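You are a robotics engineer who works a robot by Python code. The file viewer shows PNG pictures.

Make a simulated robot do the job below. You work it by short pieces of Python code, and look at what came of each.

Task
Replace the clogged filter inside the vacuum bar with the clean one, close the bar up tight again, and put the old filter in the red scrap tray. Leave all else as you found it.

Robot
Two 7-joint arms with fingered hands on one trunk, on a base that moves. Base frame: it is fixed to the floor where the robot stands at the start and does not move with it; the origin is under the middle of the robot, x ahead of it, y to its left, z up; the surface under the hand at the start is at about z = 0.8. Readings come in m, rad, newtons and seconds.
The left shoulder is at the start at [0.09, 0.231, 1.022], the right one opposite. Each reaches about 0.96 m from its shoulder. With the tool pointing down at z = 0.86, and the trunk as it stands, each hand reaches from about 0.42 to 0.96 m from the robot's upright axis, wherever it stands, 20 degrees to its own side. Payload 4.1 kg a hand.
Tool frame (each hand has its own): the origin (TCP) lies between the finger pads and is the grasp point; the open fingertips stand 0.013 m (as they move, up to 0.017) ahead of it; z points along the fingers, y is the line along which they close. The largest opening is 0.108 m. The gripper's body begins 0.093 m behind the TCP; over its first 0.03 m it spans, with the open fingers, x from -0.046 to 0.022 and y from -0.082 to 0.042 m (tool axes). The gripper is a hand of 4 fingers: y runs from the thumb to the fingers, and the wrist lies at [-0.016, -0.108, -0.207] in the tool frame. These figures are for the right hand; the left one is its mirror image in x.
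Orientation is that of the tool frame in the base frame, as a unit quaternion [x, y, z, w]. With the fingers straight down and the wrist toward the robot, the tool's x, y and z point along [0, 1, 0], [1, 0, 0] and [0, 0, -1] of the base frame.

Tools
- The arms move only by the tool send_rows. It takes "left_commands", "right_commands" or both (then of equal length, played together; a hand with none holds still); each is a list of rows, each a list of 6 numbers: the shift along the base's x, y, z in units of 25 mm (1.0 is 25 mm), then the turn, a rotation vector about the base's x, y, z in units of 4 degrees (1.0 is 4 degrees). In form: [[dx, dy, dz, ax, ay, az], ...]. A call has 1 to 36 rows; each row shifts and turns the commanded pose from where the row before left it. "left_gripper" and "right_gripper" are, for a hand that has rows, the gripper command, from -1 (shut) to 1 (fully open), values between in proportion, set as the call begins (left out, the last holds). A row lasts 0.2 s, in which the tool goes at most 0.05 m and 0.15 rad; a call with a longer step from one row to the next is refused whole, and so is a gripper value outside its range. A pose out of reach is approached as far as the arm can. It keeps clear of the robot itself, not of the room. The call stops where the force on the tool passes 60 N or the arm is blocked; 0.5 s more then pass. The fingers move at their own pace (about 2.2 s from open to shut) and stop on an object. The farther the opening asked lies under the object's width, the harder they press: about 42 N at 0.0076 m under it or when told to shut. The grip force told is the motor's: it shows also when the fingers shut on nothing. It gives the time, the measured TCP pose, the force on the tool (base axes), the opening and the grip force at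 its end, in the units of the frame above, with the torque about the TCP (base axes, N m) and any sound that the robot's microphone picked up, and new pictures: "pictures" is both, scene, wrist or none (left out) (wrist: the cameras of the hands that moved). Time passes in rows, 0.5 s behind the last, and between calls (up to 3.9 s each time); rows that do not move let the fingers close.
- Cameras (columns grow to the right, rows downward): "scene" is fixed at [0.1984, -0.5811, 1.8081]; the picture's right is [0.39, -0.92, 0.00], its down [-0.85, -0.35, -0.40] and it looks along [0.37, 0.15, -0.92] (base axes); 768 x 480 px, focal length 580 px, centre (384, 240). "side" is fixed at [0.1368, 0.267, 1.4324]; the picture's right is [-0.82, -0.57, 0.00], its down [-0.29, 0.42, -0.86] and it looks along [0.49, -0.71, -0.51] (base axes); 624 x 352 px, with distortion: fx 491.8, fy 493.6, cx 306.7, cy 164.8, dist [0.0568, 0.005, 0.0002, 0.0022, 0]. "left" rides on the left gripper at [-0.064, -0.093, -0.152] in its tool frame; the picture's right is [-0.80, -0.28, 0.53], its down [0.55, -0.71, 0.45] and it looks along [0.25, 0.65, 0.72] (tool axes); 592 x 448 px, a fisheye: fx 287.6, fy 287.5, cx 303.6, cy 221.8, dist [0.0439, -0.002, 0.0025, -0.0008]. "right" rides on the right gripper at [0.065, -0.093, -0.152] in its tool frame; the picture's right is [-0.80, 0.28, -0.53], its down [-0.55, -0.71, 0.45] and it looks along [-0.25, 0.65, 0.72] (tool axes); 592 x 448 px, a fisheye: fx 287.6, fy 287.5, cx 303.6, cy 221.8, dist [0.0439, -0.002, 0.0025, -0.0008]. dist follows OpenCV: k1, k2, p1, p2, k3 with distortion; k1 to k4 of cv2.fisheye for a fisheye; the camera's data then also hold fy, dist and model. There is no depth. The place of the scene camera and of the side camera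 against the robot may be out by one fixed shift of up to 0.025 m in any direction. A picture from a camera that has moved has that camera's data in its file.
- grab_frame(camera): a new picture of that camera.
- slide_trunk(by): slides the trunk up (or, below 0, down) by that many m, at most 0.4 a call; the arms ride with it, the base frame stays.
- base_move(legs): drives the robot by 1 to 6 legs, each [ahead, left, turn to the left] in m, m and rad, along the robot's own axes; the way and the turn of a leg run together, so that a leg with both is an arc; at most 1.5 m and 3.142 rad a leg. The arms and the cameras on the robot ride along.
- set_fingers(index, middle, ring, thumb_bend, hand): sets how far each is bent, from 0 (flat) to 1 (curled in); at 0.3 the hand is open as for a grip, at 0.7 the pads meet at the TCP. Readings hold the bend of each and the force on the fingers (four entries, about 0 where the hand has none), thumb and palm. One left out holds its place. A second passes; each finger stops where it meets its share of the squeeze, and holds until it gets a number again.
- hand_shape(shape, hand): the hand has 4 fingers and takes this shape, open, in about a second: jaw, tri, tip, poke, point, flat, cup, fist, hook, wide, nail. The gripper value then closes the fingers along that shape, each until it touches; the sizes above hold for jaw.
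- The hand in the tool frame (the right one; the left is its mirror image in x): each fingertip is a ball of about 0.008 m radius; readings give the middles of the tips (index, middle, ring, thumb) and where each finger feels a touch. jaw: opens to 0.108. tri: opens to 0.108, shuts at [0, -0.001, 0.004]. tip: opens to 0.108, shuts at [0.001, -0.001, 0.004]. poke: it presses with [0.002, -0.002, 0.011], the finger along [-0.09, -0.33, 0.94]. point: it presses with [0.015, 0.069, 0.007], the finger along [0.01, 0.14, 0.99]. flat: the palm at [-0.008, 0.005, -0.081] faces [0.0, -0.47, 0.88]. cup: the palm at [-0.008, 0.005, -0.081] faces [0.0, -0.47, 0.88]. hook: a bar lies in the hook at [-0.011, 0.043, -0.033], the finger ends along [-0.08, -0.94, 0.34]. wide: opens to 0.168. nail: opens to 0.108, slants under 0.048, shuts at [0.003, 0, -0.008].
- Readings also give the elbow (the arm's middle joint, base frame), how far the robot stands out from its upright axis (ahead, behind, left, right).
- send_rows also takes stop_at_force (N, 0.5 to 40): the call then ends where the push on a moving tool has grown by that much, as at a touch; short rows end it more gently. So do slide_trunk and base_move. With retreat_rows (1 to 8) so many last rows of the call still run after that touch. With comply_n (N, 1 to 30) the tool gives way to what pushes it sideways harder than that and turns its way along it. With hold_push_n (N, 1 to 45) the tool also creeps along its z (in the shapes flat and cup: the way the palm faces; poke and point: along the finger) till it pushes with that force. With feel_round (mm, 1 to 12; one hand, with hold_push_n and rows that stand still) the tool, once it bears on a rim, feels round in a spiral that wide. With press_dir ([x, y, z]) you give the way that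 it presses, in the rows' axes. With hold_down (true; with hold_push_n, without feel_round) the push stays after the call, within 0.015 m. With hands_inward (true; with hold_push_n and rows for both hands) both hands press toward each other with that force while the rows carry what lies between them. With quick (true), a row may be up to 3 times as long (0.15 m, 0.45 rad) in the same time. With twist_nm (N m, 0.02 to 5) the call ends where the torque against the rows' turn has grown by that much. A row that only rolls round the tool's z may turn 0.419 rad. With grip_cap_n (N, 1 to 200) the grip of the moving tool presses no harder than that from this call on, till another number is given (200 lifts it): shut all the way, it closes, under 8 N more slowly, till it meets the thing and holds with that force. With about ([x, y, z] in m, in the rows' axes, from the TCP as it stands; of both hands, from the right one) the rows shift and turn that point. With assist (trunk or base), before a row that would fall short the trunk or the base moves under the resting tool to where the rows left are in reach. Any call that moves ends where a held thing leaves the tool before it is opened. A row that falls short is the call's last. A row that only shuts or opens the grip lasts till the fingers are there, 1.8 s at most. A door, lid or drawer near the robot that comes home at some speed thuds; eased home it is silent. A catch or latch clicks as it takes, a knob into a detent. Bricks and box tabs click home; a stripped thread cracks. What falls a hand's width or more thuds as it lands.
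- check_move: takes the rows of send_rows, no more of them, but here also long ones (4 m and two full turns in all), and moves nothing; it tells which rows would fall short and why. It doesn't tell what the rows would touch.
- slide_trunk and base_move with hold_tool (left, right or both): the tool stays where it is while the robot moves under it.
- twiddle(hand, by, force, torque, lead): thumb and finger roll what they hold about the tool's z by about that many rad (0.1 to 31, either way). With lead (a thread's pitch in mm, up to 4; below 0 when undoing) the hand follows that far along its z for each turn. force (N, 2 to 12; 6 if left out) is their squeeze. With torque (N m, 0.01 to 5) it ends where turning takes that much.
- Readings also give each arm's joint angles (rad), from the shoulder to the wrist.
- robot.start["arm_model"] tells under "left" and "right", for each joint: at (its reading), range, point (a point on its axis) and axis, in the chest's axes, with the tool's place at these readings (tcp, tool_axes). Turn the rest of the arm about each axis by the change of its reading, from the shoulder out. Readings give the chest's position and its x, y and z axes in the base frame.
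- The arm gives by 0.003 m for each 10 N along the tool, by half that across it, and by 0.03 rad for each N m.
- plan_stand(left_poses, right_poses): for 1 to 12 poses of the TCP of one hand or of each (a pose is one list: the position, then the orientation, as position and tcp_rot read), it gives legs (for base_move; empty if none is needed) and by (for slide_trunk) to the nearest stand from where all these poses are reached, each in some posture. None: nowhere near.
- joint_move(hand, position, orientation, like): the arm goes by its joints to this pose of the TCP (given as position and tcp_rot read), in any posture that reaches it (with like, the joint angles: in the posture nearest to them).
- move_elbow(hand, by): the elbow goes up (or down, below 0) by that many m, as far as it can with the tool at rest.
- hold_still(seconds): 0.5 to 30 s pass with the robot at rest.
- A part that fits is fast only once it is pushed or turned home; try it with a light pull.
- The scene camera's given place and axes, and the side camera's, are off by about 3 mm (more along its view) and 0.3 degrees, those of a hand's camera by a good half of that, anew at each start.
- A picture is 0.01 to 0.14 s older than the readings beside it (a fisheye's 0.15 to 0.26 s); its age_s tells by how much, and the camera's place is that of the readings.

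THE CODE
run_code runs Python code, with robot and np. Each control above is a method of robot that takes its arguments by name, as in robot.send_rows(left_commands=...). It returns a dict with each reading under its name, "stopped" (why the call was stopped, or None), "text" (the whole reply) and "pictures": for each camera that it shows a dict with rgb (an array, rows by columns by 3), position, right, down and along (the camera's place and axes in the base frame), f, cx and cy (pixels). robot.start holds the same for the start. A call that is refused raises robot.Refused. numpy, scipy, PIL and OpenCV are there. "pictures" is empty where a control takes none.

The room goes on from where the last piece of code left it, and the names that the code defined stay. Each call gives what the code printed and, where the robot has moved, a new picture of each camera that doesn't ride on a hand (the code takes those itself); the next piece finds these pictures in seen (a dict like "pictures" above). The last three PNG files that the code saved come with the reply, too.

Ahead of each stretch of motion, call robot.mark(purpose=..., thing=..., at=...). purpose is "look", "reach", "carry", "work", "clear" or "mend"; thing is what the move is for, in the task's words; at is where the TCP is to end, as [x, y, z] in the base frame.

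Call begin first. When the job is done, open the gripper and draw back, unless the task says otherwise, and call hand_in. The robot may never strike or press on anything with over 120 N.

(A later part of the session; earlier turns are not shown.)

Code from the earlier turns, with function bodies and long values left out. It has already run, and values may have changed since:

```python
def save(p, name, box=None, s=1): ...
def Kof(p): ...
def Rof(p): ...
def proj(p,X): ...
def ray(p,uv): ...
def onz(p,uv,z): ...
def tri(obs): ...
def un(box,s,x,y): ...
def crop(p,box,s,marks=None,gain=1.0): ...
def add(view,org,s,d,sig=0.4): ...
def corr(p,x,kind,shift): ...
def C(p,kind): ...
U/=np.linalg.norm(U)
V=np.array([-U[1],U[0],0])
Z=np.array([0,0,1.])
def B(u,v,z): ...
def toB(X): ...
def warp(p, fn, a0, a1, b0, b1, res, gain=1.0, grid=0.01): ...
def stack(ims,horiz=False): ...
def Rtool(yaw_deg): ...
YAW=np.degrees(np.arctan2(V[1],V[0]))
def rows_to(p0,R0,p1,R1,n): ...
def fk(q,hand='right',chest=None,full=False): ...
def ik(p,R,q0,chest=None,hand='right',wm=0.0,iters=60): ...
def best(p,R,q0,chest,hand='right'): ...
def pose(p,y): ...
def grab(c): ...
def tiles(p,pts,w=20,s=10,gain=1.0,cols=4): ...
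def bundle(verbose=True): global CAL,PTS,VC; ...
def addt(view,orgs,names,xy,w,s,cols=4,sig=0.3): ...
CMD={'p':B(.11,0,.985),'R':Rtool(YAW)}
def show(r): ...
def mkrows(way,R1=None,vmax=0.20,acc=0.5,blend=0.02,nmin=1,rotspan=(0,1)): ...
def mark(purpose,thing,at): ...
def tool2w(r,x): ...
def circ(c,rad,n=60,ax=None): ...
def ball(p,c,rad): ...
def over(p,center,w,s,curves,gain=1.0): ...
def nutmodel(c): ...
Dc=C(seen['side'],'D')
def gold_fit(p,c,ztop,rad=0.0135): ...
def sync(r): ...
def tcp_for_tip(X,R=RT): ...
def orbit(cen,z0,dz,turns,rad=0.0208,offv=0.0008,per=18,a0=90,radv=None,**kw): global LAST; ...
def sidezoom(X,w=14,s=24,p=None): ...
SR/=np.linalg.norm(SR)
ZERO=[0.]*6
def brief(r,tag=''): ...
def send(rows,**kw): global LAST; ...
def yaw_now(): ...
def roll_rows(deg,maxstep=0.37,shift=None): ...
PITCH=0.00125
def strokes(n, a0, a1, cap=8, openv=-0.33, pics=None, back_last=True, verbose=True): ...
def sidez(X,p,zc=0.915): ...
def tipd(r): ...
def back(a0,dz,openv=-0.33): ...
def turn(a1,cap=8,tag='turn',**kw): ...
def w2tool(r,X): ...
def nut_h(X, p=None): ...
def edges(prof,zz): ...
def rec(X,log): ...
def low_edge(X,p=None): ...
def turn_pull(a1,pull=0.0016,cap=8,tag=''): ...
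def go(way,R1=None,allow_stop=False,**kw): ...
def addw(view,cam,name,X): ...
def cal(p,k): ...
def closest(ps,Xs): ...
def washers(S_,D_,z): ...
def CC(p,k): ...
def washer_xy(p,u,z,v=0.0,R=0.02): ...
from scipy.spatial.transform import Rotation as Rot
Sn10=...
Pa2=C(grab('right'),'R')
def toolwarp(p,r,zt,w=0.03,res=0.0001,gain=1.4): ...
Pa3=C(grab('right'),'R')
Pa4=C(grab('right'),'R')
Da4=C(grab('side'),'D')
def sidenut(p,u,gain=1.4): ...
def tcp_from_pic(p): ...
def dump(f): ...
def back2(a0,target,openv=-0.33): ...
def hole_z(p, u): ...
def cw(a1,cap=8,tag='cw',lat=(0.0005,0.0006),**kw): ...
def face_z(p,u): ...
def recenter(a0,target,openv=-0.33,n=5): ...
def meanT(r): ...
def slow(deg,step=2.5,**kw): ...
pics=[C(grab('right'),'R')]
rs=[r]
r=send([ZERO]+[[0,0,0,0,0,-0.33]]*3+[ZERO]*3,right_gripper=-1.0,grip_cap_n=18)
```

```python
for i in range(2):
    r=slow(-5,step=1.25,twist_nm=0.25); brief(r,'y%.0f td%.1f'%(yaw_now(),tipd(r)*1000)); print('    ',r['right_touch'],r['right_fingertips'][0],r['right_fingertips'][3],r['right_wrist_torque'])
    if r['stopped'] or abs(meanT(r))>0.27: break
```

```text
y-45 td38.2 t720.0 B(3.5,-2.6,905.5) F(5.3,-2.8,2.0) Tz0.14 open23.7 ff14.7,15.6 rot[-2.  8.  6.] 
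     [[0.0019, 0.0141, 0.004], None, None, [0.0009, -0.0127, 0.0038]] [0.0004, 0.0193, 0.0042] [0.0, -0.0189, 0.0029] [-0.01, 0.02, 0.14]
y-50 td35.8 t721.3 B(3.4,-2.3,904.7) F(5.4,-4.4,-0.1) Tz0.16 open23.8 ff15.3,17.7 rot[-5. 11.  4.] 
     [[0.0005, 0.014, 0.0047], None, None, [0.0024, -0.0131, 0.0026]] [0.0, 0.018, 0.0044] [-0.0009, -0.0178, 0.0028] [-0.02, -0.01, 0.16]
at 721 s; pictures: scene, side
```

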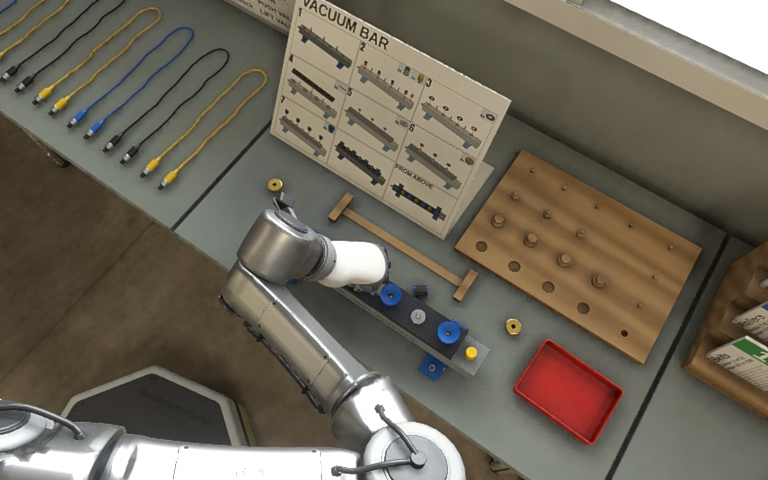

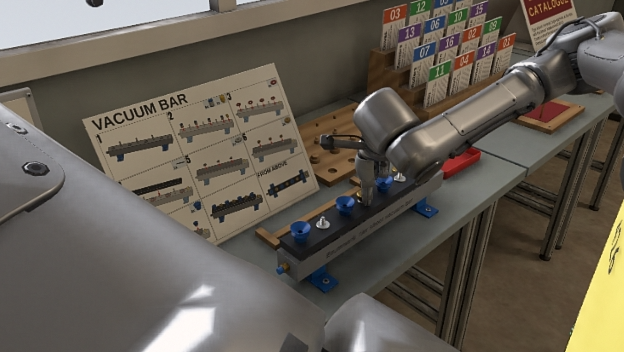

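```python
mark('clear','thumb nut',B(0.001,0.0,0.95))
r=send([ZERO],right_gripper=-0.3); brief(r,'open')
if not r['stopped']:
    mark('reach','thumb nut',B(-0.2725,0.084,0.813))
    p0=CMD['p'].copy()
    r=go([p0+0.047*Z,B(-0.22,0.06,0.955),B(-0.2725,0.084,0.905),B(-0.2725,0.084,0.845)],R1=Rtool(YAW+10),grip=-0.25,vmax=0.22,blend=0.025,rotspan=(0.1,0.8))
    Pb=C(grab('right'),'R'); Db_=C(grab('side'),'D')
    ims=[warp(p,lambda a,b:B(a,b,0.8135),-0.2725-0.025,-0.2725+0.025,0.084-0.025,0.084+0.025,0.0001,grid=0.005,gain=1.3) for p in (Pb,Sn10)]
    stack(ims+[sidenut(Db_,0)],True).save('a.png')
    print(face_z(Db_,0))
```

```text
open t723.1 B(3.0,-3.0,905.9) F(0.1,0.3,0.6) Tz0.01 open40.2 ff0.1,0.1 rot[-3. 14.  4.] 
t 727.3 stop None | pos [ 0.6315 -0.1684  0.846 ] B [-0.2699  0.0816  0.846 ] | cmdB [-0.2725  0.084   0.845 ] | F [-0.3, 0.0, 0.9] T [0.0, 0.0, 0.03] | open 0.0417 grip 0.1 [0.0, 0.1, 0.0, 0.1, 0.0, 0.0]
   q [0.848, 0.853, -1.299, 1.948, 0.382, -1.253, 1.482] tips [-0.0005, 0.0284, 0.0045] [-0.0027, -0.0291, 0.0033] rotErr [-4.2  1.5 -2.1]
   >> right joints allow a turn about the tool's z of: [1.745, -1.047]
907.0
at 727 s; pictures: scene, side, a.png
```

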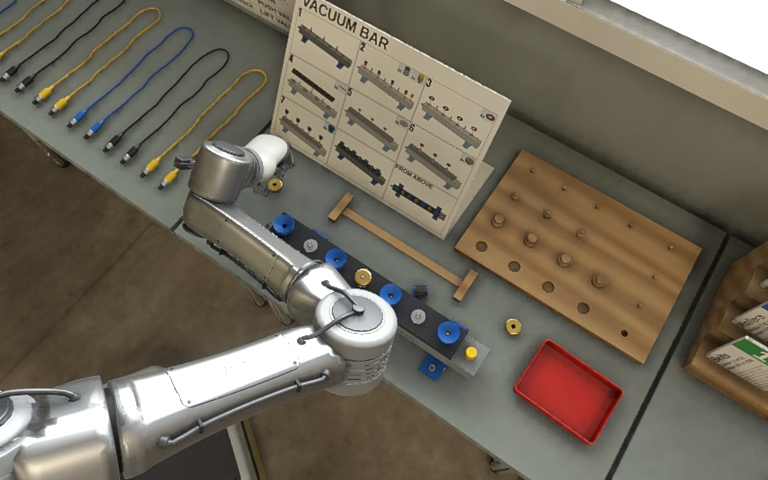

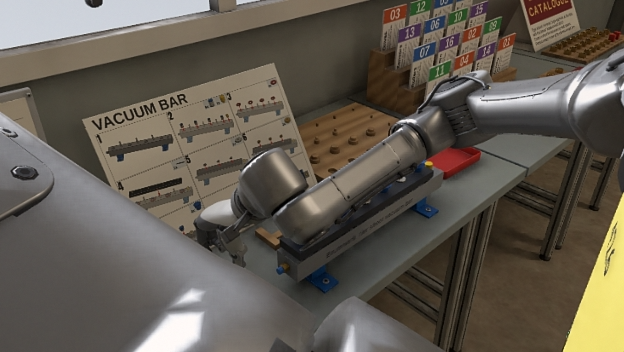

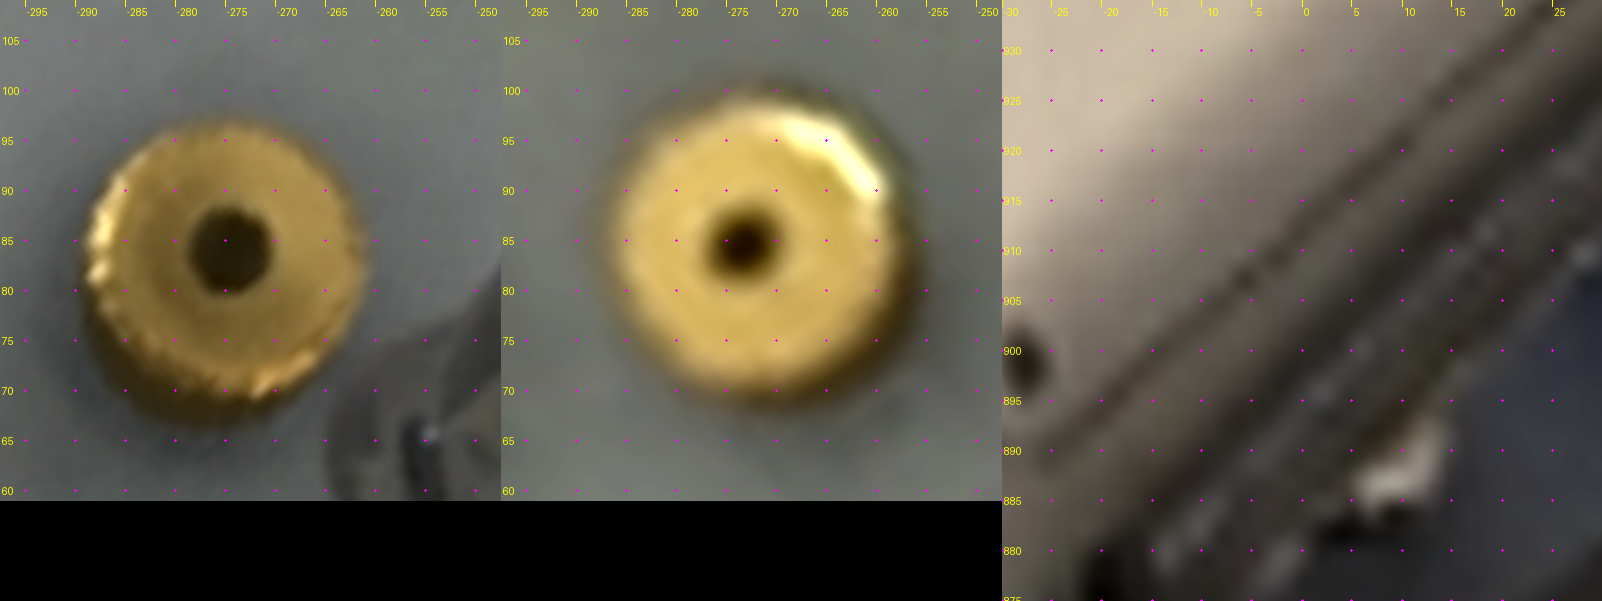

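```python
Ms=[]
for p,q in zip(pics,rs):
    Rt=Rot.from_quat(q['right_tcp_rot']); Rc=Rot.from_matrix(np.array([p['right'],p['down'],p['along']]).T)
    Ms.append(np.r_[Rt.inv().apply(np.array(p['position'])-np.array(q['right_position'])),(Rt.inv()*Rc).as_rotvec()])
Ms=np.array(Ms); print(np.round(Ms,4))
raw=robot.start['pictures']['right']; q=robot.start; p=C(raw,'R')
Rt=Rot.from_quat(q['right_tcp_rot']); Rc=Rot.from_matrix(np.array([p['right'],p['down'],p['along']]).T)
M0=np.r_[Rt.inv().apply(np.array(p['position'])-np.array(q['right_position'])),(Rt.inv()*Rc).as_rotvec()]; print(np.round(M0,4))
def pic_tool(p):
    Rc=Rot.from_matrix(np.array([p['right'],p['down'],p['along']]).T); Rt=Rc*Rot.from_rotvec(M0[3:]).inv()
    return {'right_position':np.array(p['position'])-Rt.apply(M0[:3]),'right_tcp_rot':Rt.as_quat()}
print(toB(pic_tool(Pb)['right_position']))
```

```text
[[ 0.0641 -0.0937 -0.1519 -0.598   0.8395  2.4688]
 [ 0.064  -0.0932 -0.1515 -0.6016  0.8406  2.4685]
 [ 0.0638 -0.0921 -0.1524 -0.5979  0.8408  2.4682]
 [ 0.0654 -0.0936 -0.1517 -0.601   0.8388  2.4707]
 [ 0.0626 -0.0916 -0.1532 -0.5996  0.8348  2.4709]
 [ 0.0638 -0.0925 -0.1523 -0.5987  0.8383  2.4657]
 [ 0.0632 -0.0924 -0.1521 -0.5973  0.8418  2.4689]]
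[ 0.0632 -0.091  -0.1522 -0.6015  0.8369  2.4678]
[-0.2723  0.0793  0.846 ]
at 727 s; pictures: none, as the robot has not moved
```

```python
M0=np.vstack([Ms,M0]).mean(0)
def tw(p,zt=0.0,**k): return toolwarp(p,pic_tool(p),zt,**k)
CMD['p']=CMD['p']+0.0020*U-0.0024*V
c=toB(CMD['p']); t=(c[0]-0.0032,c[1]+0.0024)
r=go([B(t[0],t[1],0.828),B(t[0],t[1],0.8128)],vmax=0.05,blend=0.003,stop_at_force=4,allow_stop=True)
Pb2=C(grab('right'),'R')
stack([tw(Pb2),tw(Pa2),tw(Pa3)],True).save('a.png')
```

```text
t 729.9 stop None | pos [ 0.6351 -0.1642  0.8153] B [-0.2747  0.0843  0.8153] | cmdB [-0.2737  0.084   0.8128] | F [0.6, 0.0, -0.4] T [0.02, -0.01, 0.02] | open 0.0417 grip 0.1 [0.0, 0.1, 0.1, 0.0, 0.1, 0.0]
   q [0.812, 0.81, -1.312, 1.868, 0.335, -1.208, 1.48] tips [-0.0005, 0.0284, 0.0045] [-0.0027, -0.0291, 0.0033] rotErr [-4.2  4.3 -2.1]
   >> right joints allow a turn about the tool's z of: [1.745, -1.047]
at 730 s; pictures: scene, side, a.png
```

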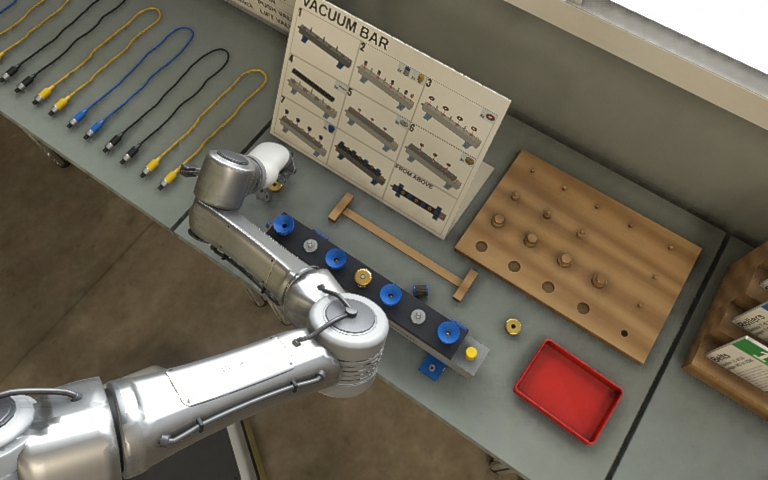

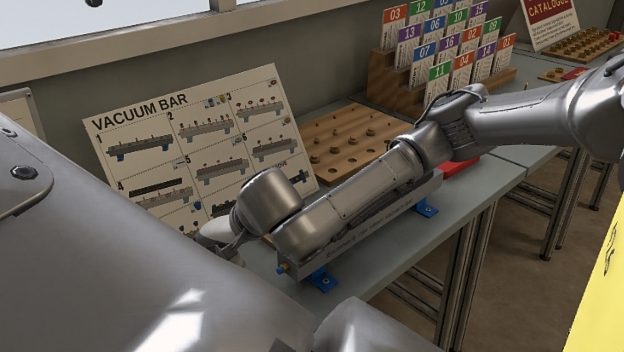

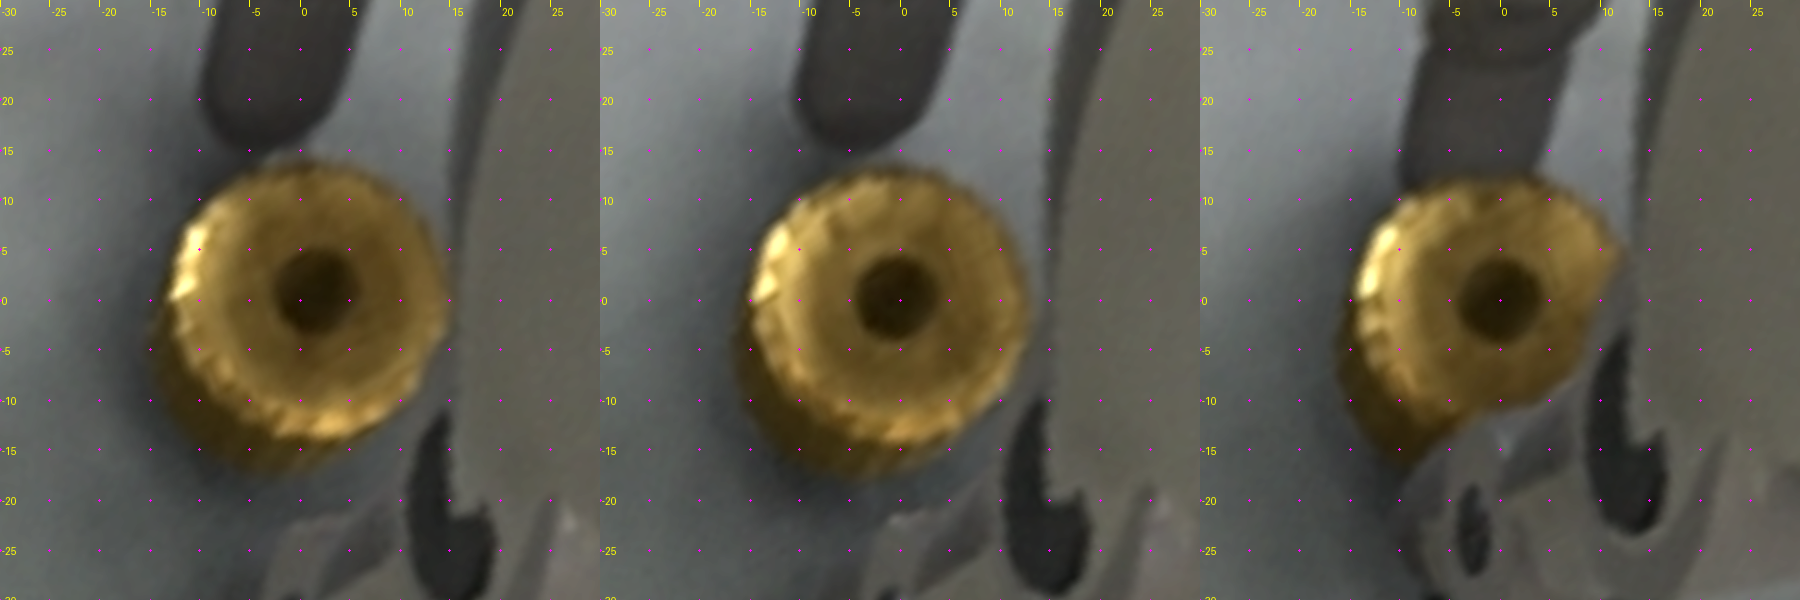

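```python
r=go([CMD['p']+0.0016*U+0.001*V-0.0008*Z],vmax=0.02,grip=-1,grip_cap_n=8,tail=7); brief(r,'grip'); print(tipd(r))
Pb3=C(grab('right'),'R')
stack([tw(Pb3),tw(Pa3)],True).save('a.png')
```

```text
t 732.0 stop None | pos [ 0.6352 -0.168   0.8127] B [-0.271   0.0852  0.8127] | cmdB [-0.2721  0.085   0.812 ] | F [1.4, -0.9, 1.9] T [0.02, -0.09, -0.02] | open 0.0217 grip 8.0 [9.4, 0.0, 0.0, 0.0, 7.0, 0.0]
   q [0.808, 0.812, -1.311, 1.864, 0.332, -1.201, 1.48] tips [0.0014, 0.0181, 0.0046] [-0.0006, -0.0202, 0.0033] rotErr [-4.2  1.5 -2.1]
   >> right_mean force: [0.79, -0.13, 2.4]
   >> right_touch: [[0.0015, 0.0152, 0.0076], -, -, [-0.0011, -0.0145, 0.0033]]
   >> right joints allow a turn about the tool's z of: [1.745, -1.047]
grip t732.0 B(-271.0,85.2,812.7) F(0.6,1.6,1.9) Tz-0.02 open21.7 ff9.4,7.0 rot[-4.  1. -2.] 
0.03837421008959012
at 732 s; pictures: scene, side, a.png
```

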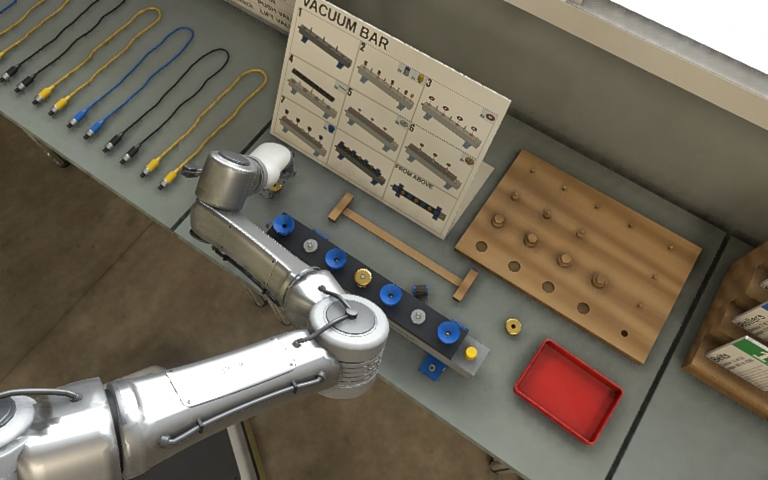

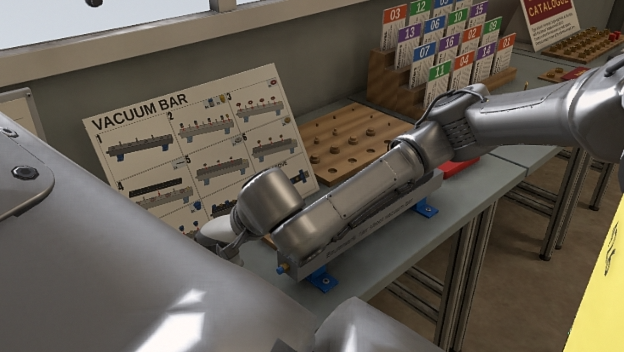

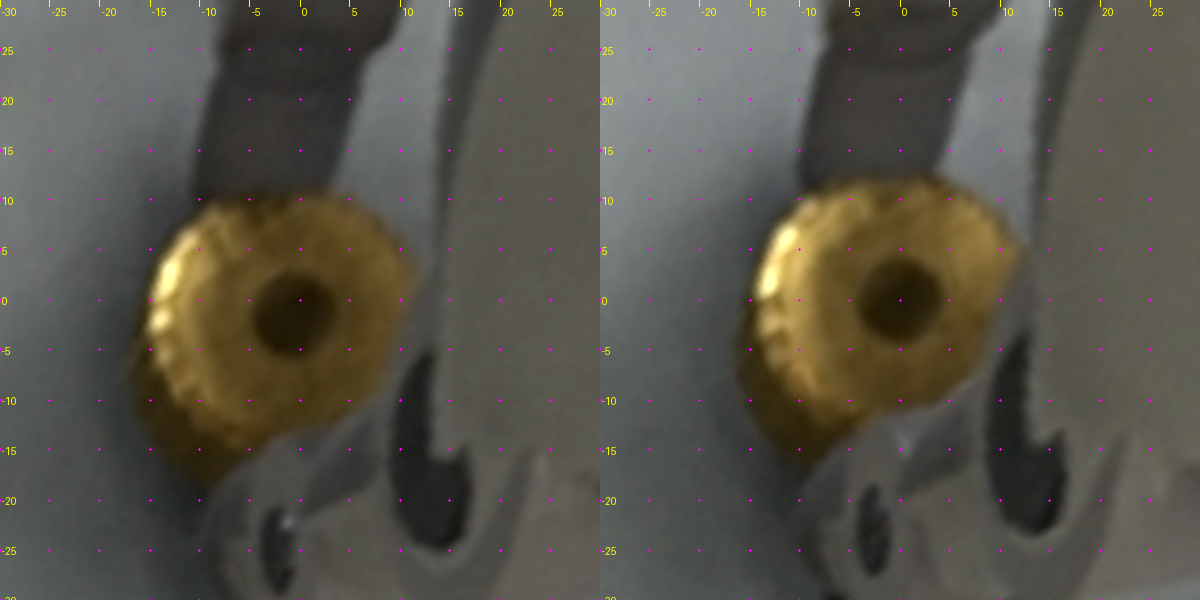

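```python
mark('carry','thumb nut',B(-0.1085,0.0,0.913))
p0=CMD['p'].copy()
r=go([p0+0.10*Z,B(-0.21,0.05,0.953),B(-0.1085,0.0,0.953),B(-0.1085,0.0,0.927)],R1=Rtool(YAW+50),vmax=0.2,acc=0.4,blend=0.025,rotspan=(0.15,0.9),tail=1)
brief(r,'hover')
Pb4=C(grab('right'),'R'); Db4=C(grab('side'),'D')
def hoverview(P_,D_,u):
    a=warp(D_,lambda a,b:B(u,0,0)+a*SR+b*Z,-0.03,0.03,0.88,0.94,0.0001,gain=1.4,grid=0.005)
    zt=toB(pic_tool(P_)['right_position'])[2]
    b=warp(P_,lambda a,b:B(a,b,0.8955),u-0.03,u+0.03,-0.03,0.03,0.0001,grid=0.005,gain=1.3)
    c=warp(P_,lambda a,b:B(a,b,zt),u-0.03,u+0.03,-0.03,0.03,0.0001,grid=0.005,gain=1.3)
    print('tcp',np.round(toB(pic_tool(P_)['right_position'])*1000,1))
    return stack([a,b,c],True)
hoverview(Pb4,Db4,-0.11).save('a.png')
hoverview(Pa4,Da4,0).save('b.png')
```

```text
t 735.0 stop None | pos [ 0.5208 -0.3109  0.9279] B [-0.108   0.002   0.9279] | cmdB [-0.1085 -0.      0.927 ] | F [0.2, 0.3, -0.5] T [0.05, -0.01, 0.01] | open 0.0213 grip 8.6 [7.3, 0.1, 0.0, 0.1, 7.3, 0.0]
   q [0.787, 1.532, -1.262, 2.302, 0.836, -0.578, 0.634] tips [-0.0001, 0.0181, 0.0046] [-0.0006, -0.0202, 0.0033] rotErr [-7.  -9.9 -3.3]
   >> right_touch: [[-0.0006, 0.0136, 0.0037], -, -, [-0.0012, -0.014, 0.0025]]
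   >> right joints allow a turn about the tool's z of: [2.269, -0.175]
hover t735.0 B(-108.0,2.0,927.9) F(-0.3,0.1,-0.5) Tz0.01 open21.3 ff7.3,7.3 rot[ -7. -10.  -3.] 
tcp [-108.8    1.6  927.5]
tcp [ -0.6   1.8 927.7]
at 735 s; pictures: scene, side, a.png, b.png
```

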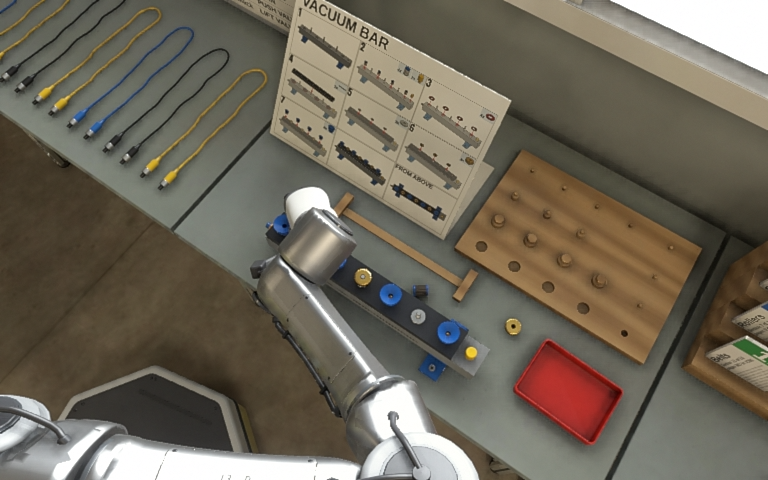

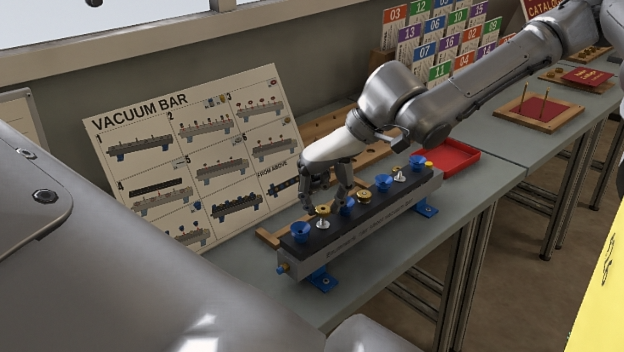

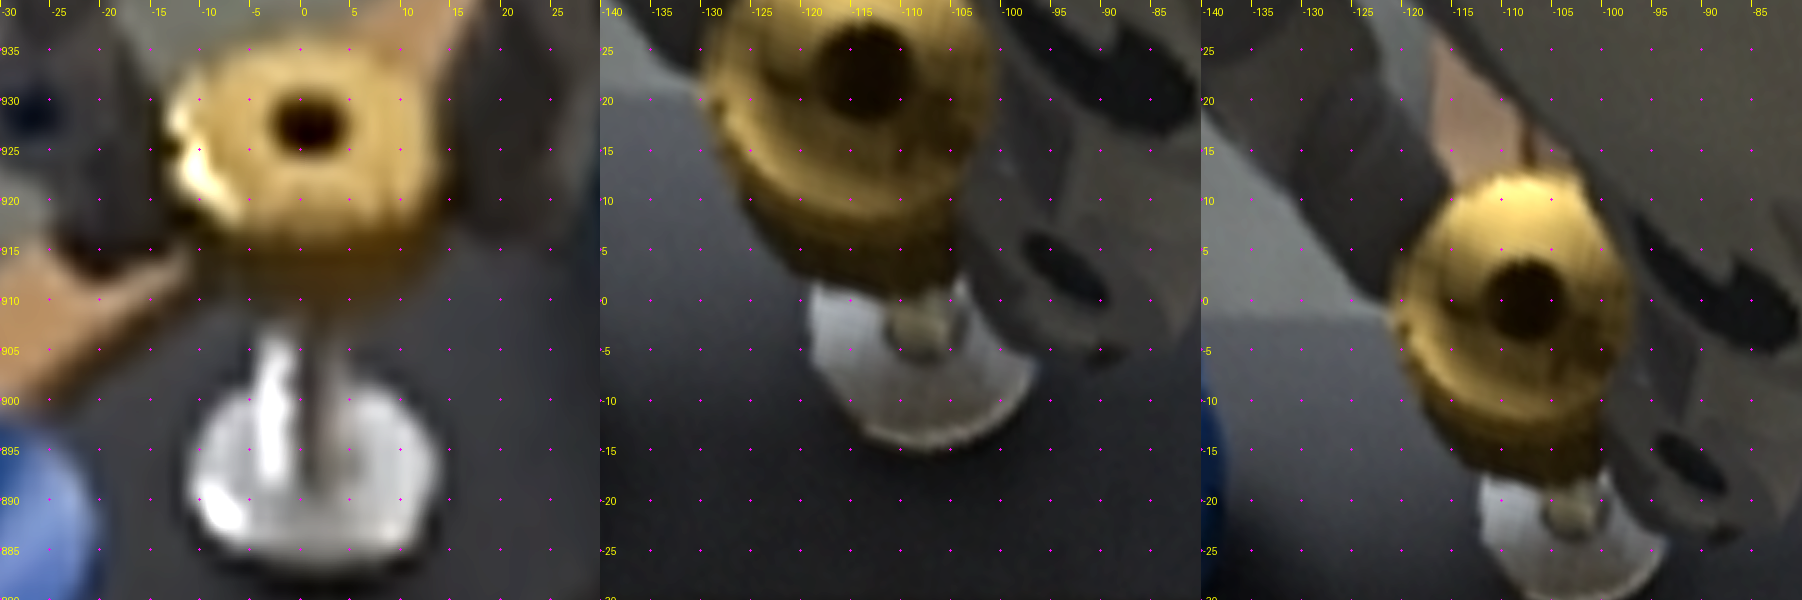

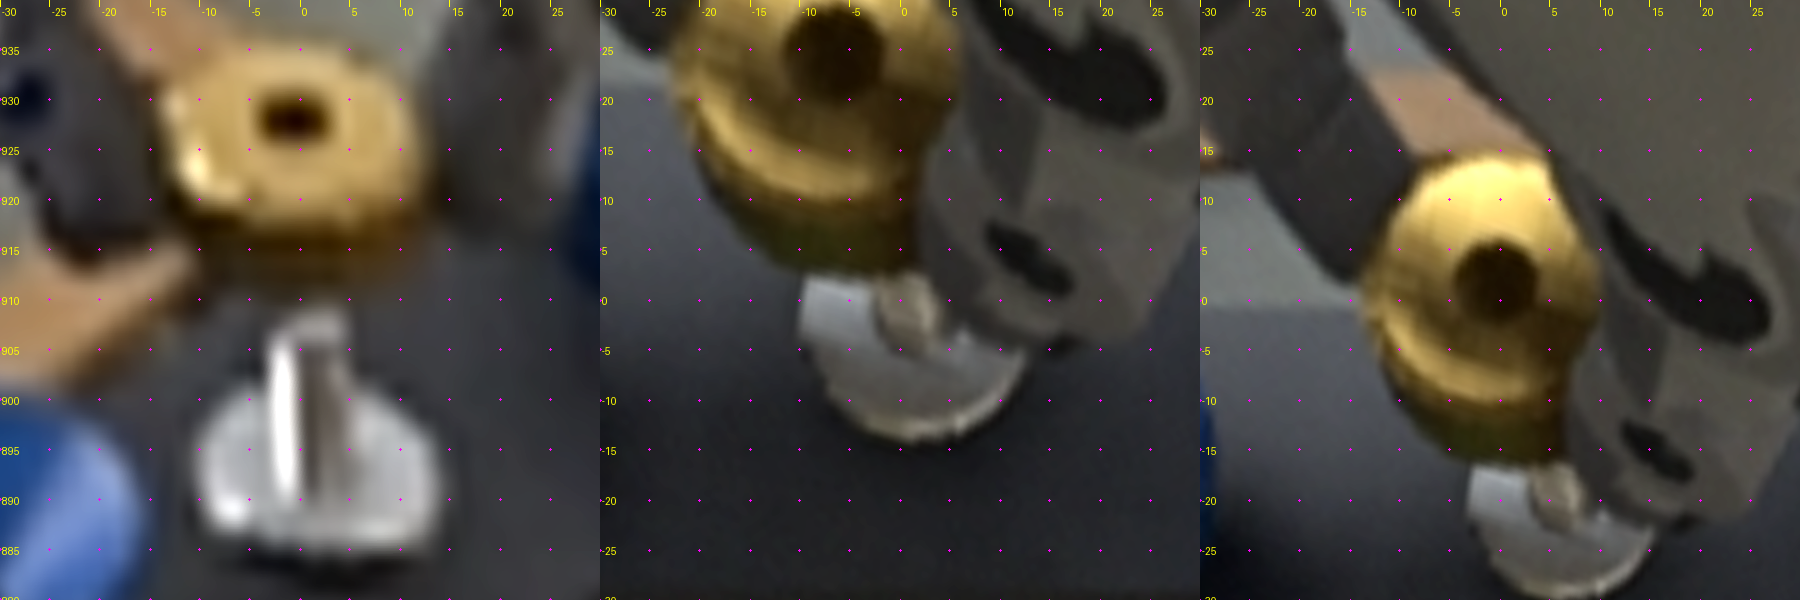

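```python
def lower_nut(sh,zend=0.9105):
    p0=CMD['p'].copy(); R0=CMD['R']; c=toB(p0+sh)
    r=go([p0+sh-0.003*Z,B(c[0],c[1],zend)],vmax=0.015,blend=0.001,tail=1,stop_at_force=2.5,allow_stop=True)
    if r['stopped']:
        CMD['p']=B(c[0],c[1],toB(np.array(r['right_position']))[2]); CMD['R']=R0
    return r
r=lower_nut(-0.0006*U-0.0003*V)
Pb5=C(grab('right'),'R'); Db5=C(grab('side'),'D')
stack([tw(Pb5),sidenut(Db5,-0.11),sidenut(Dc,-0.11)],True).save('a.png')
print(face_z(Db5,-0.11),face_z(Dc,-0.11),face_z(Db5,0),face_z(Dc,0))
```

```text
t 737.5 stop stopped in row 10 (right hand): the force on the tool changed by as much as was asked; the commanded pose now lies on the row's line, as far along as the tool got | pos [ 0.5201 -0.3085  0.9131] B [-0.1102  0.0008  0.9131] | cmdB [-0.1102  0.0008  0.9131] | F [0.6, 0.4, -0.6] T [0.01, 0.01, -0.02] | open 0.0213 grip 8.0 [7.7, 0.0, 0.0, 0.0, 7.4, 0.1]
   q [0.756, 1.51, -1.26, 2.283, 0.794, -0.569, 0.646] tips [-0.0001, 0.0181, 0.0046] [-0.0013, -0.0215, 0.0029] rotErr [-6.2 -8.1 -3.3]
   >> right_touch: [[0.0002, 0.0129, 0.0048], -, -, [-0.0012, -0.015, 0.0026]]
   >> right joints allow a turn about the tool's z of: [2.269, -0.349]
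   >> stopped in row 10 (right hand): the force on the tool changed by as much as was asked; the commanded pose now lies on the row's line, as far along as the tool got
902.5000000000001 897.8000000000001 897.1 897.8000000000001
at 738 s; pictures: scene, side, a.png
```

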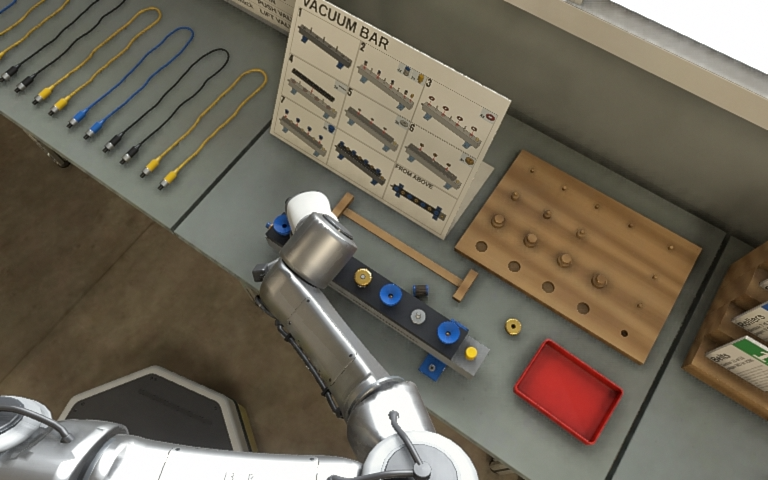

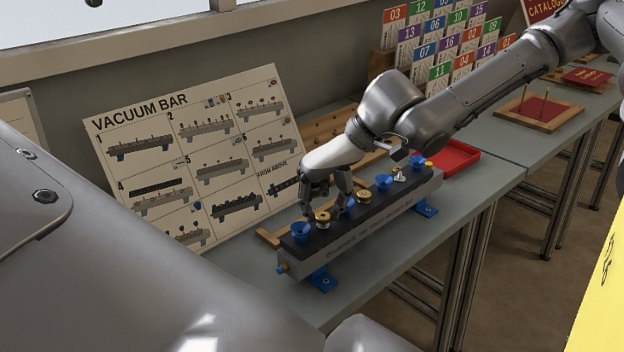

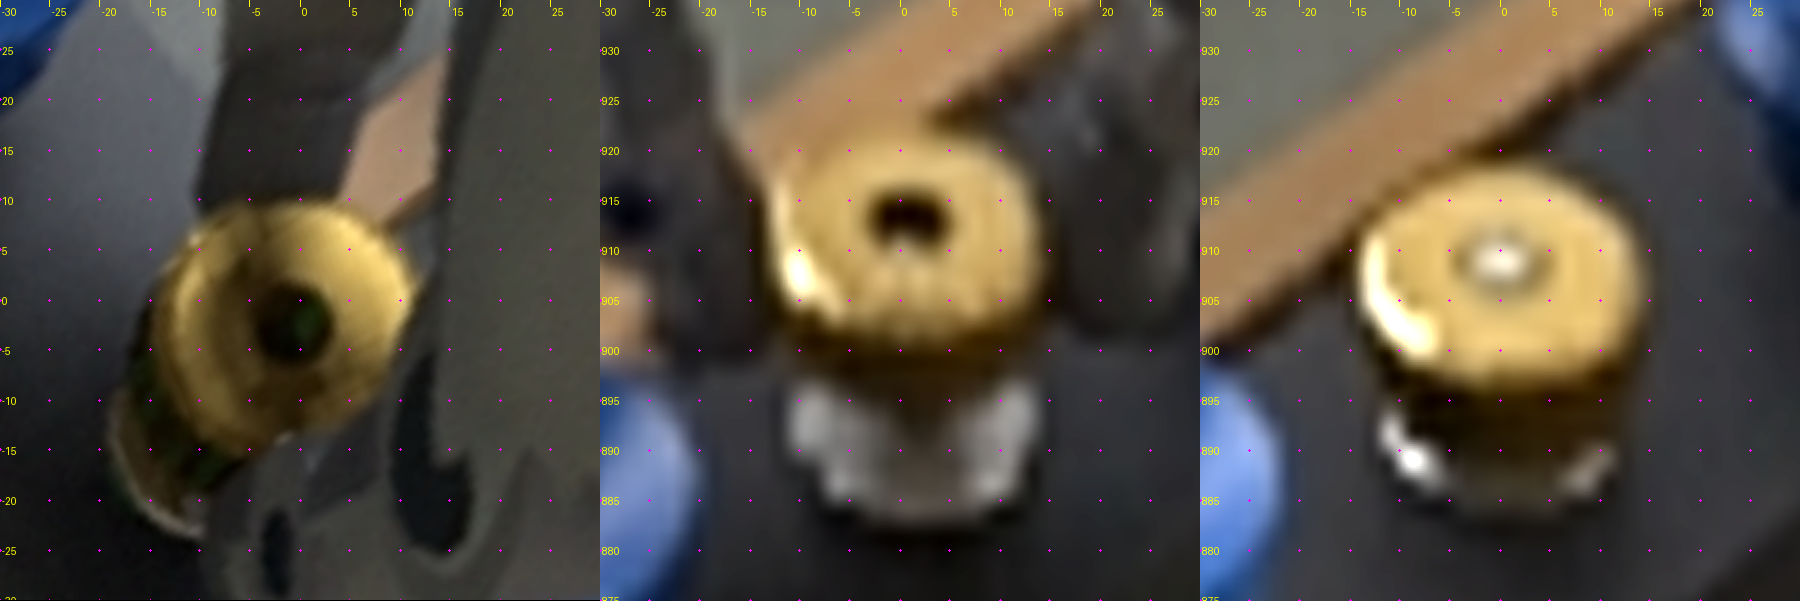

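```python
mark('work','thumb nut',B(-0.1095,0.0,0.906))
print(toB(CMD['p']),yaw_now())
r=send(roll_rows(-100,maxstep=0.3,shift=0.002*U+0.0003*V),hold_push_n=2.5,twist_nm=0.18)
brief(r,'s1')
assert not r['stopped']
c=toB(CMD['p']); CMD['p']=B(c[0],c[1],toB(np.array(r['right_position']))[2]-0.0006)
h1=[Db5]; z=0.9108
for i in range(2):
    r=back2(50,B(-0.1093,0.0,z))
    Dk=C(grab('side'),'D'); h1.append(Dk); print('   face',round(face_z(Dk,-0.11),1),np.round(toB(np.array(r['right_position']))*1000,1))
    r=cw(-50,tag=f's{i+2}',twist_nm=0.18)
    if r['stopped']: break
    z-=0.00035
stack([sidenut(h,-0.11) for h in h1],True).save('a.png')
```

```text
[-0.1091 -0.0003  0.9131] 50.0
s1 t739.8 B(-106.9,1.2,912.9) F(-1.6,-0.8,2.2) Tz0.03 open21.3 ff7.4,8.3 rot[-12.   7.   3.] 
   face 901.9 [-109.6    1.6  911.5]
s2 td39.0 t745.8 B(-109.7,2.8,910.3) F(3.5,1.8,0.0) Tz0.04 open20.3 ff10.1,5.8 rot[-5.  5.  0.] 
   face 901.3 [-110.1    0.8  910.8]
s3 td38.4 t752.0 B(-109.0,2.5,910.6) F(2.2,1.0,0.4) Tz0.01 open22.0 ff8.7,6.0 rot[-4.  1. -4.]
at 752 s; pictures: scene, side, a.png
```

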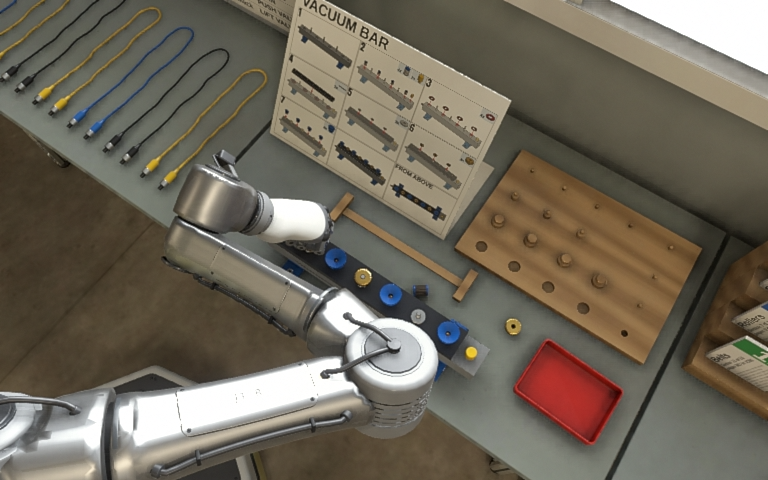

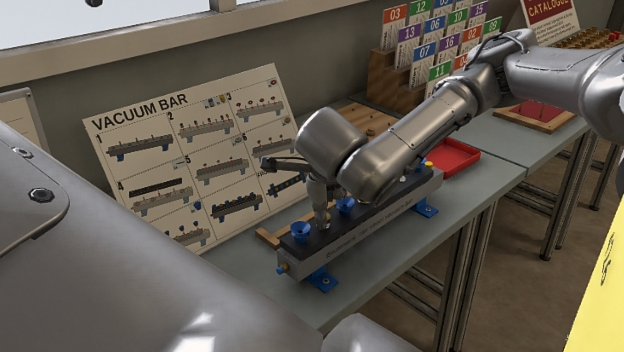

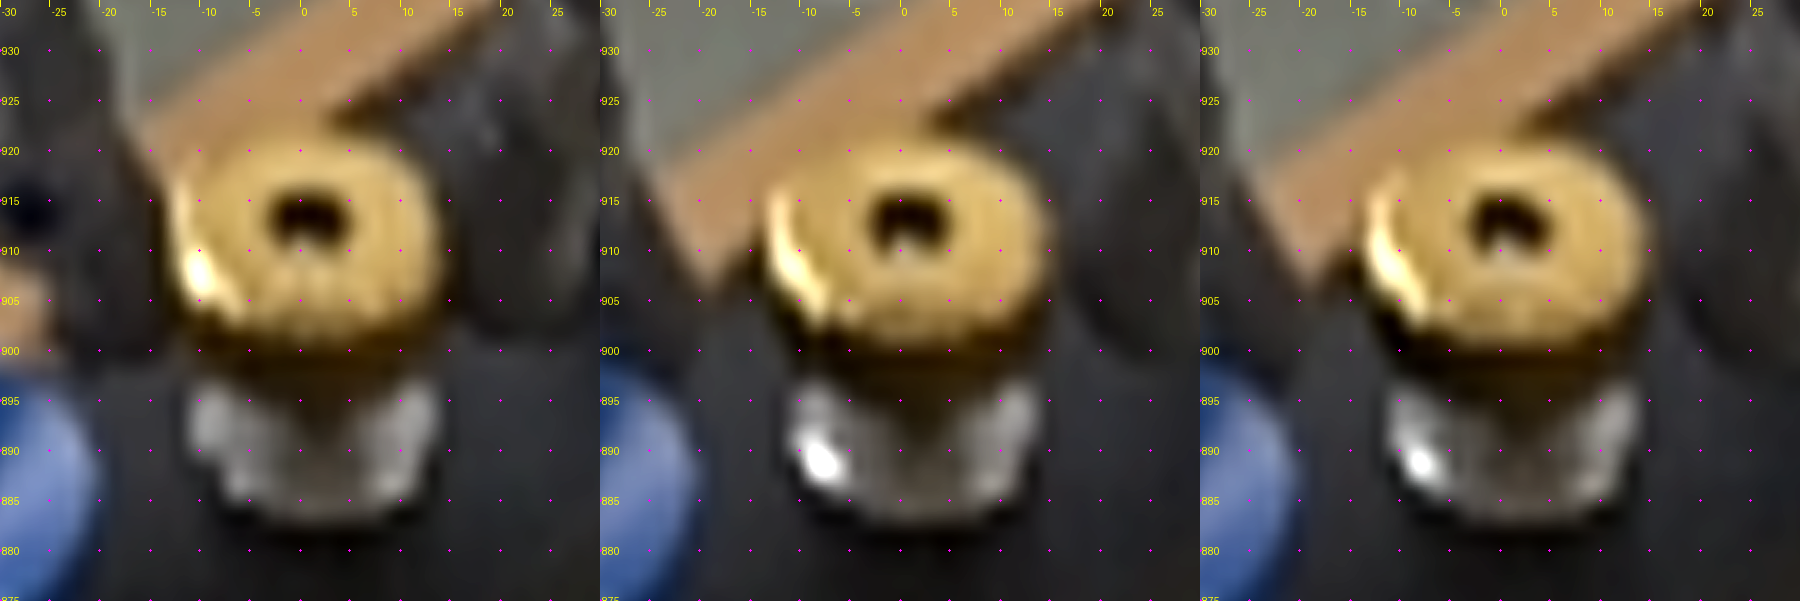

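```python
nst=3
while nst<15:
    r=back2(50,B(-0.1093,-0.0003,z))
    Dk=C(grab('side'),'D'); h1.append(Dk); f=face_z(Dk,-0.11); print('   face',round(f,1),round(face_z(Dk,0),1))
    if f<=897.65 or nst>=14 and f<=897.9: break
    nst+=1
    r=cw(-50,tag=f's{nst}',twist_nm=0.16,lat=(0.001,0.0007))
    if r['stopped'] or abs(meanT(r))>0.12: break
    z=max(z-0.00042,0.9052)
print(nst,yaw_now(),z)
stack([sidenut(h,-0.11) for h in (h1[-2],h1[-1],Dc)],True).save('a.png')
```

```text
face 901.1 897.1
s4 td38.4 t757.6 B(-108.9,2.1,910.4) F(0.9,2.3,-0.4) Tz0.03 open26.7 ff7.6,5.2 rot[-7.  2. -4.] 
   face 901.0 897.1
s5 td38.9 t763.6 B(-109.1,2.2,910.2) F(3.0,1.1,-0.2) Tz0.05 open21.7 ff8.0,5.6 rot[-3.  3. -2.] 
   face 900.8 897.1
s6 td37.3 t769.4 B(-109.5,2.1,910.0) F(1.4,1.0,0.9) Tz0.05 open23.2 ff8.7,6.3 rot[-7.  4. -8.] 
   face 901.0 897.1
s7 td38.5 t775.2 B(-108.8,2.8,909.3) F(-1.1,4.8,0.4) Tz0.03 open23.4 ff8.3,5.5 rot[-2. -0. -6.] 
   face 899.8 897.1
s8 td38.8 t781.4 B(-109.2,2.6,909.4) F(2.4,0.4,-0.1) Tz0.02 open22.2 ff7.7,6.0 rot[-1.  6. -4.] 
   face 899.2 897.1
s9 td37.9 t787.1 B(-108.7,2.1,908.2) F(1.9,1.9,1.2) Tz0.04 open21.8 ff8.5,5.6 rot[-9.  4. -2.] 
   face 899.2 897.2
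s10 td38.9 t792.9 B(-109.7,1.6,907.2) F(2.7,1.4,0.6) Tz0.02 open21.9 ff9.2,6.3 rot[-10.   6.  -2.] 
   face 899.2 897.2
s11 td38.3 t798.6 B(-108.8,2.3,906.7) F(1.8,2.7,-0.3) Tz-0.01 open21.7 ff10.0,6.0 rot[-4.  1. -2.] 
   face 898.8 897.1
s12 td39.4 t804.4 B(-108.2,2.4,906.4) F(-0.2,2.9,-0.7) Tz0.02 open23.1 ff8.0,5.7 rot[-6.  0. -6.] 
   face 898.4 897.1
s13 td39.5 t810.0 B(-109.2,2.0,906.4) F(1.0,3.8,0.1) Tz0.02 open22.2 ff9.2,5.9 rot[-6.  9.  0.] 
   face 897.8 897.1
s14 td39.4 t816.2 B(-109.1,2.4,905.8) F(1.9,1.0,0.2) Tz-0.01 open22.0 ff8.6,5.8 rot[-12.   5.  -8.] 
   face 897.3 897.2
14 49.99999999999997 0.9054800000000004
at 819 s; pictures: scene, side, a.png
```

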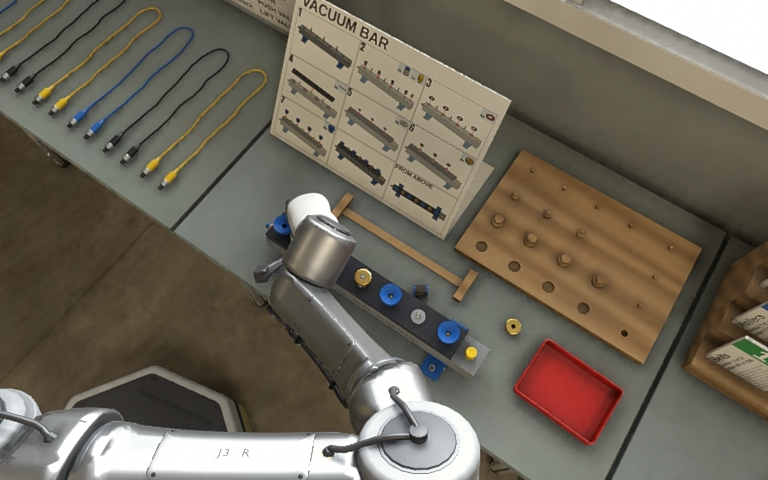

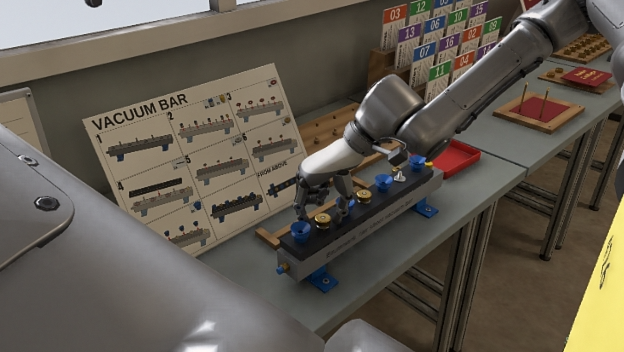

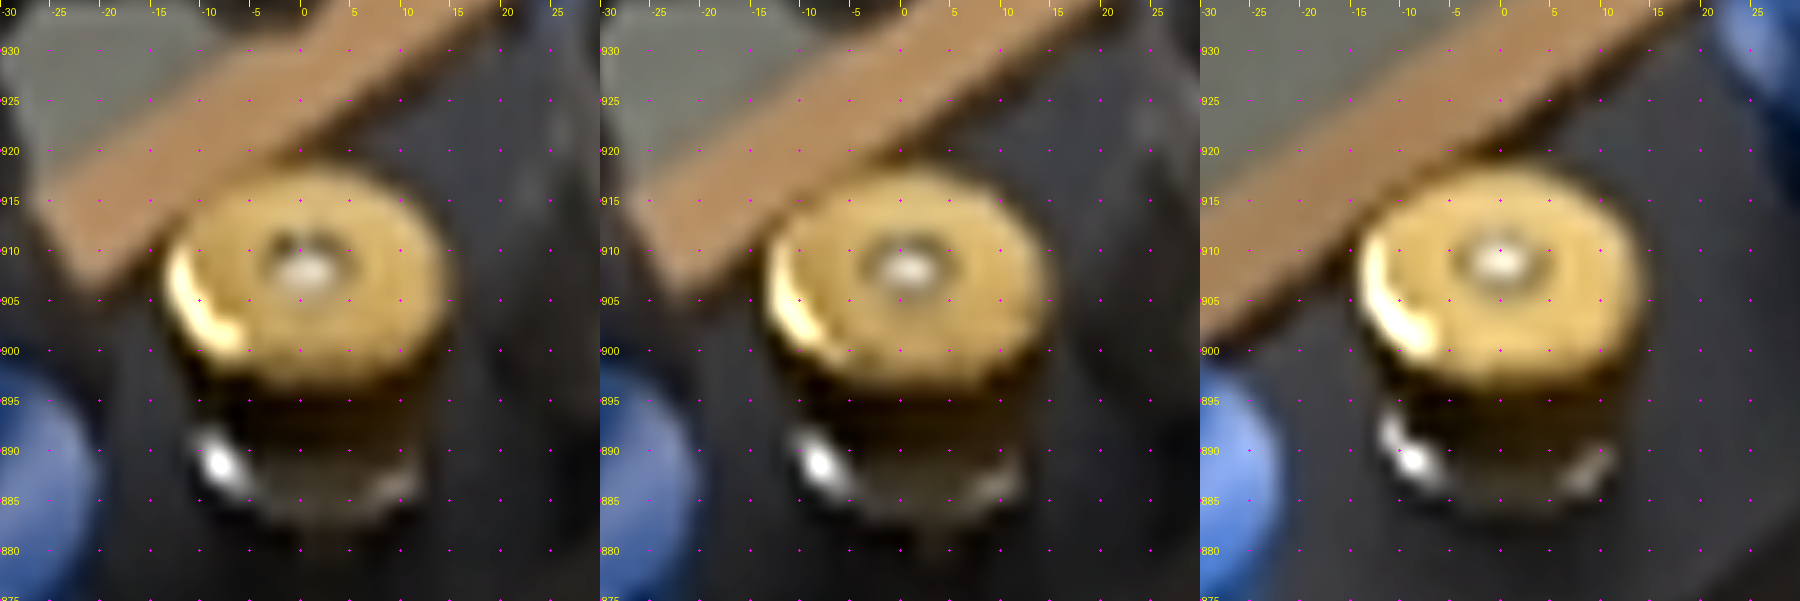

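```python
def final_stroke(tag,a1=-50,step=5,lat=(0.001,0.0007),tw_=0.22):
    ang=a1-yaw_now(); n=int(round(abs(ang)/step))
    sh=(PITCH*ang/360*Z+(lat[0]*U+lat[1]*V)*abs(ang)/100)/n/0.025
    rows=[list(ZERO)]*2+[[float(sh[0]),float(sh[1]),float(sh[2]),0.0,0.0,float(ang/n/4)]]*n
    r=send(rows,right_gripper=-1.0,grip_cap_n=18,twist_nm=tw_)
    brief(r,tag+' y%.0f td%.1f'%(yaw_now(),tipd(r)*1000)); return r
r=final_stroke('s15')
```

```text
s15 y-50 td38.0 t824.9 B(-107.9,0.4,905.1) F(2.6,-0.5,0.7) Tz0.03 open20.0 ff19.5,18.1 rot[-8.  8. -6.]
at 825 s; pictures: scene, side
```

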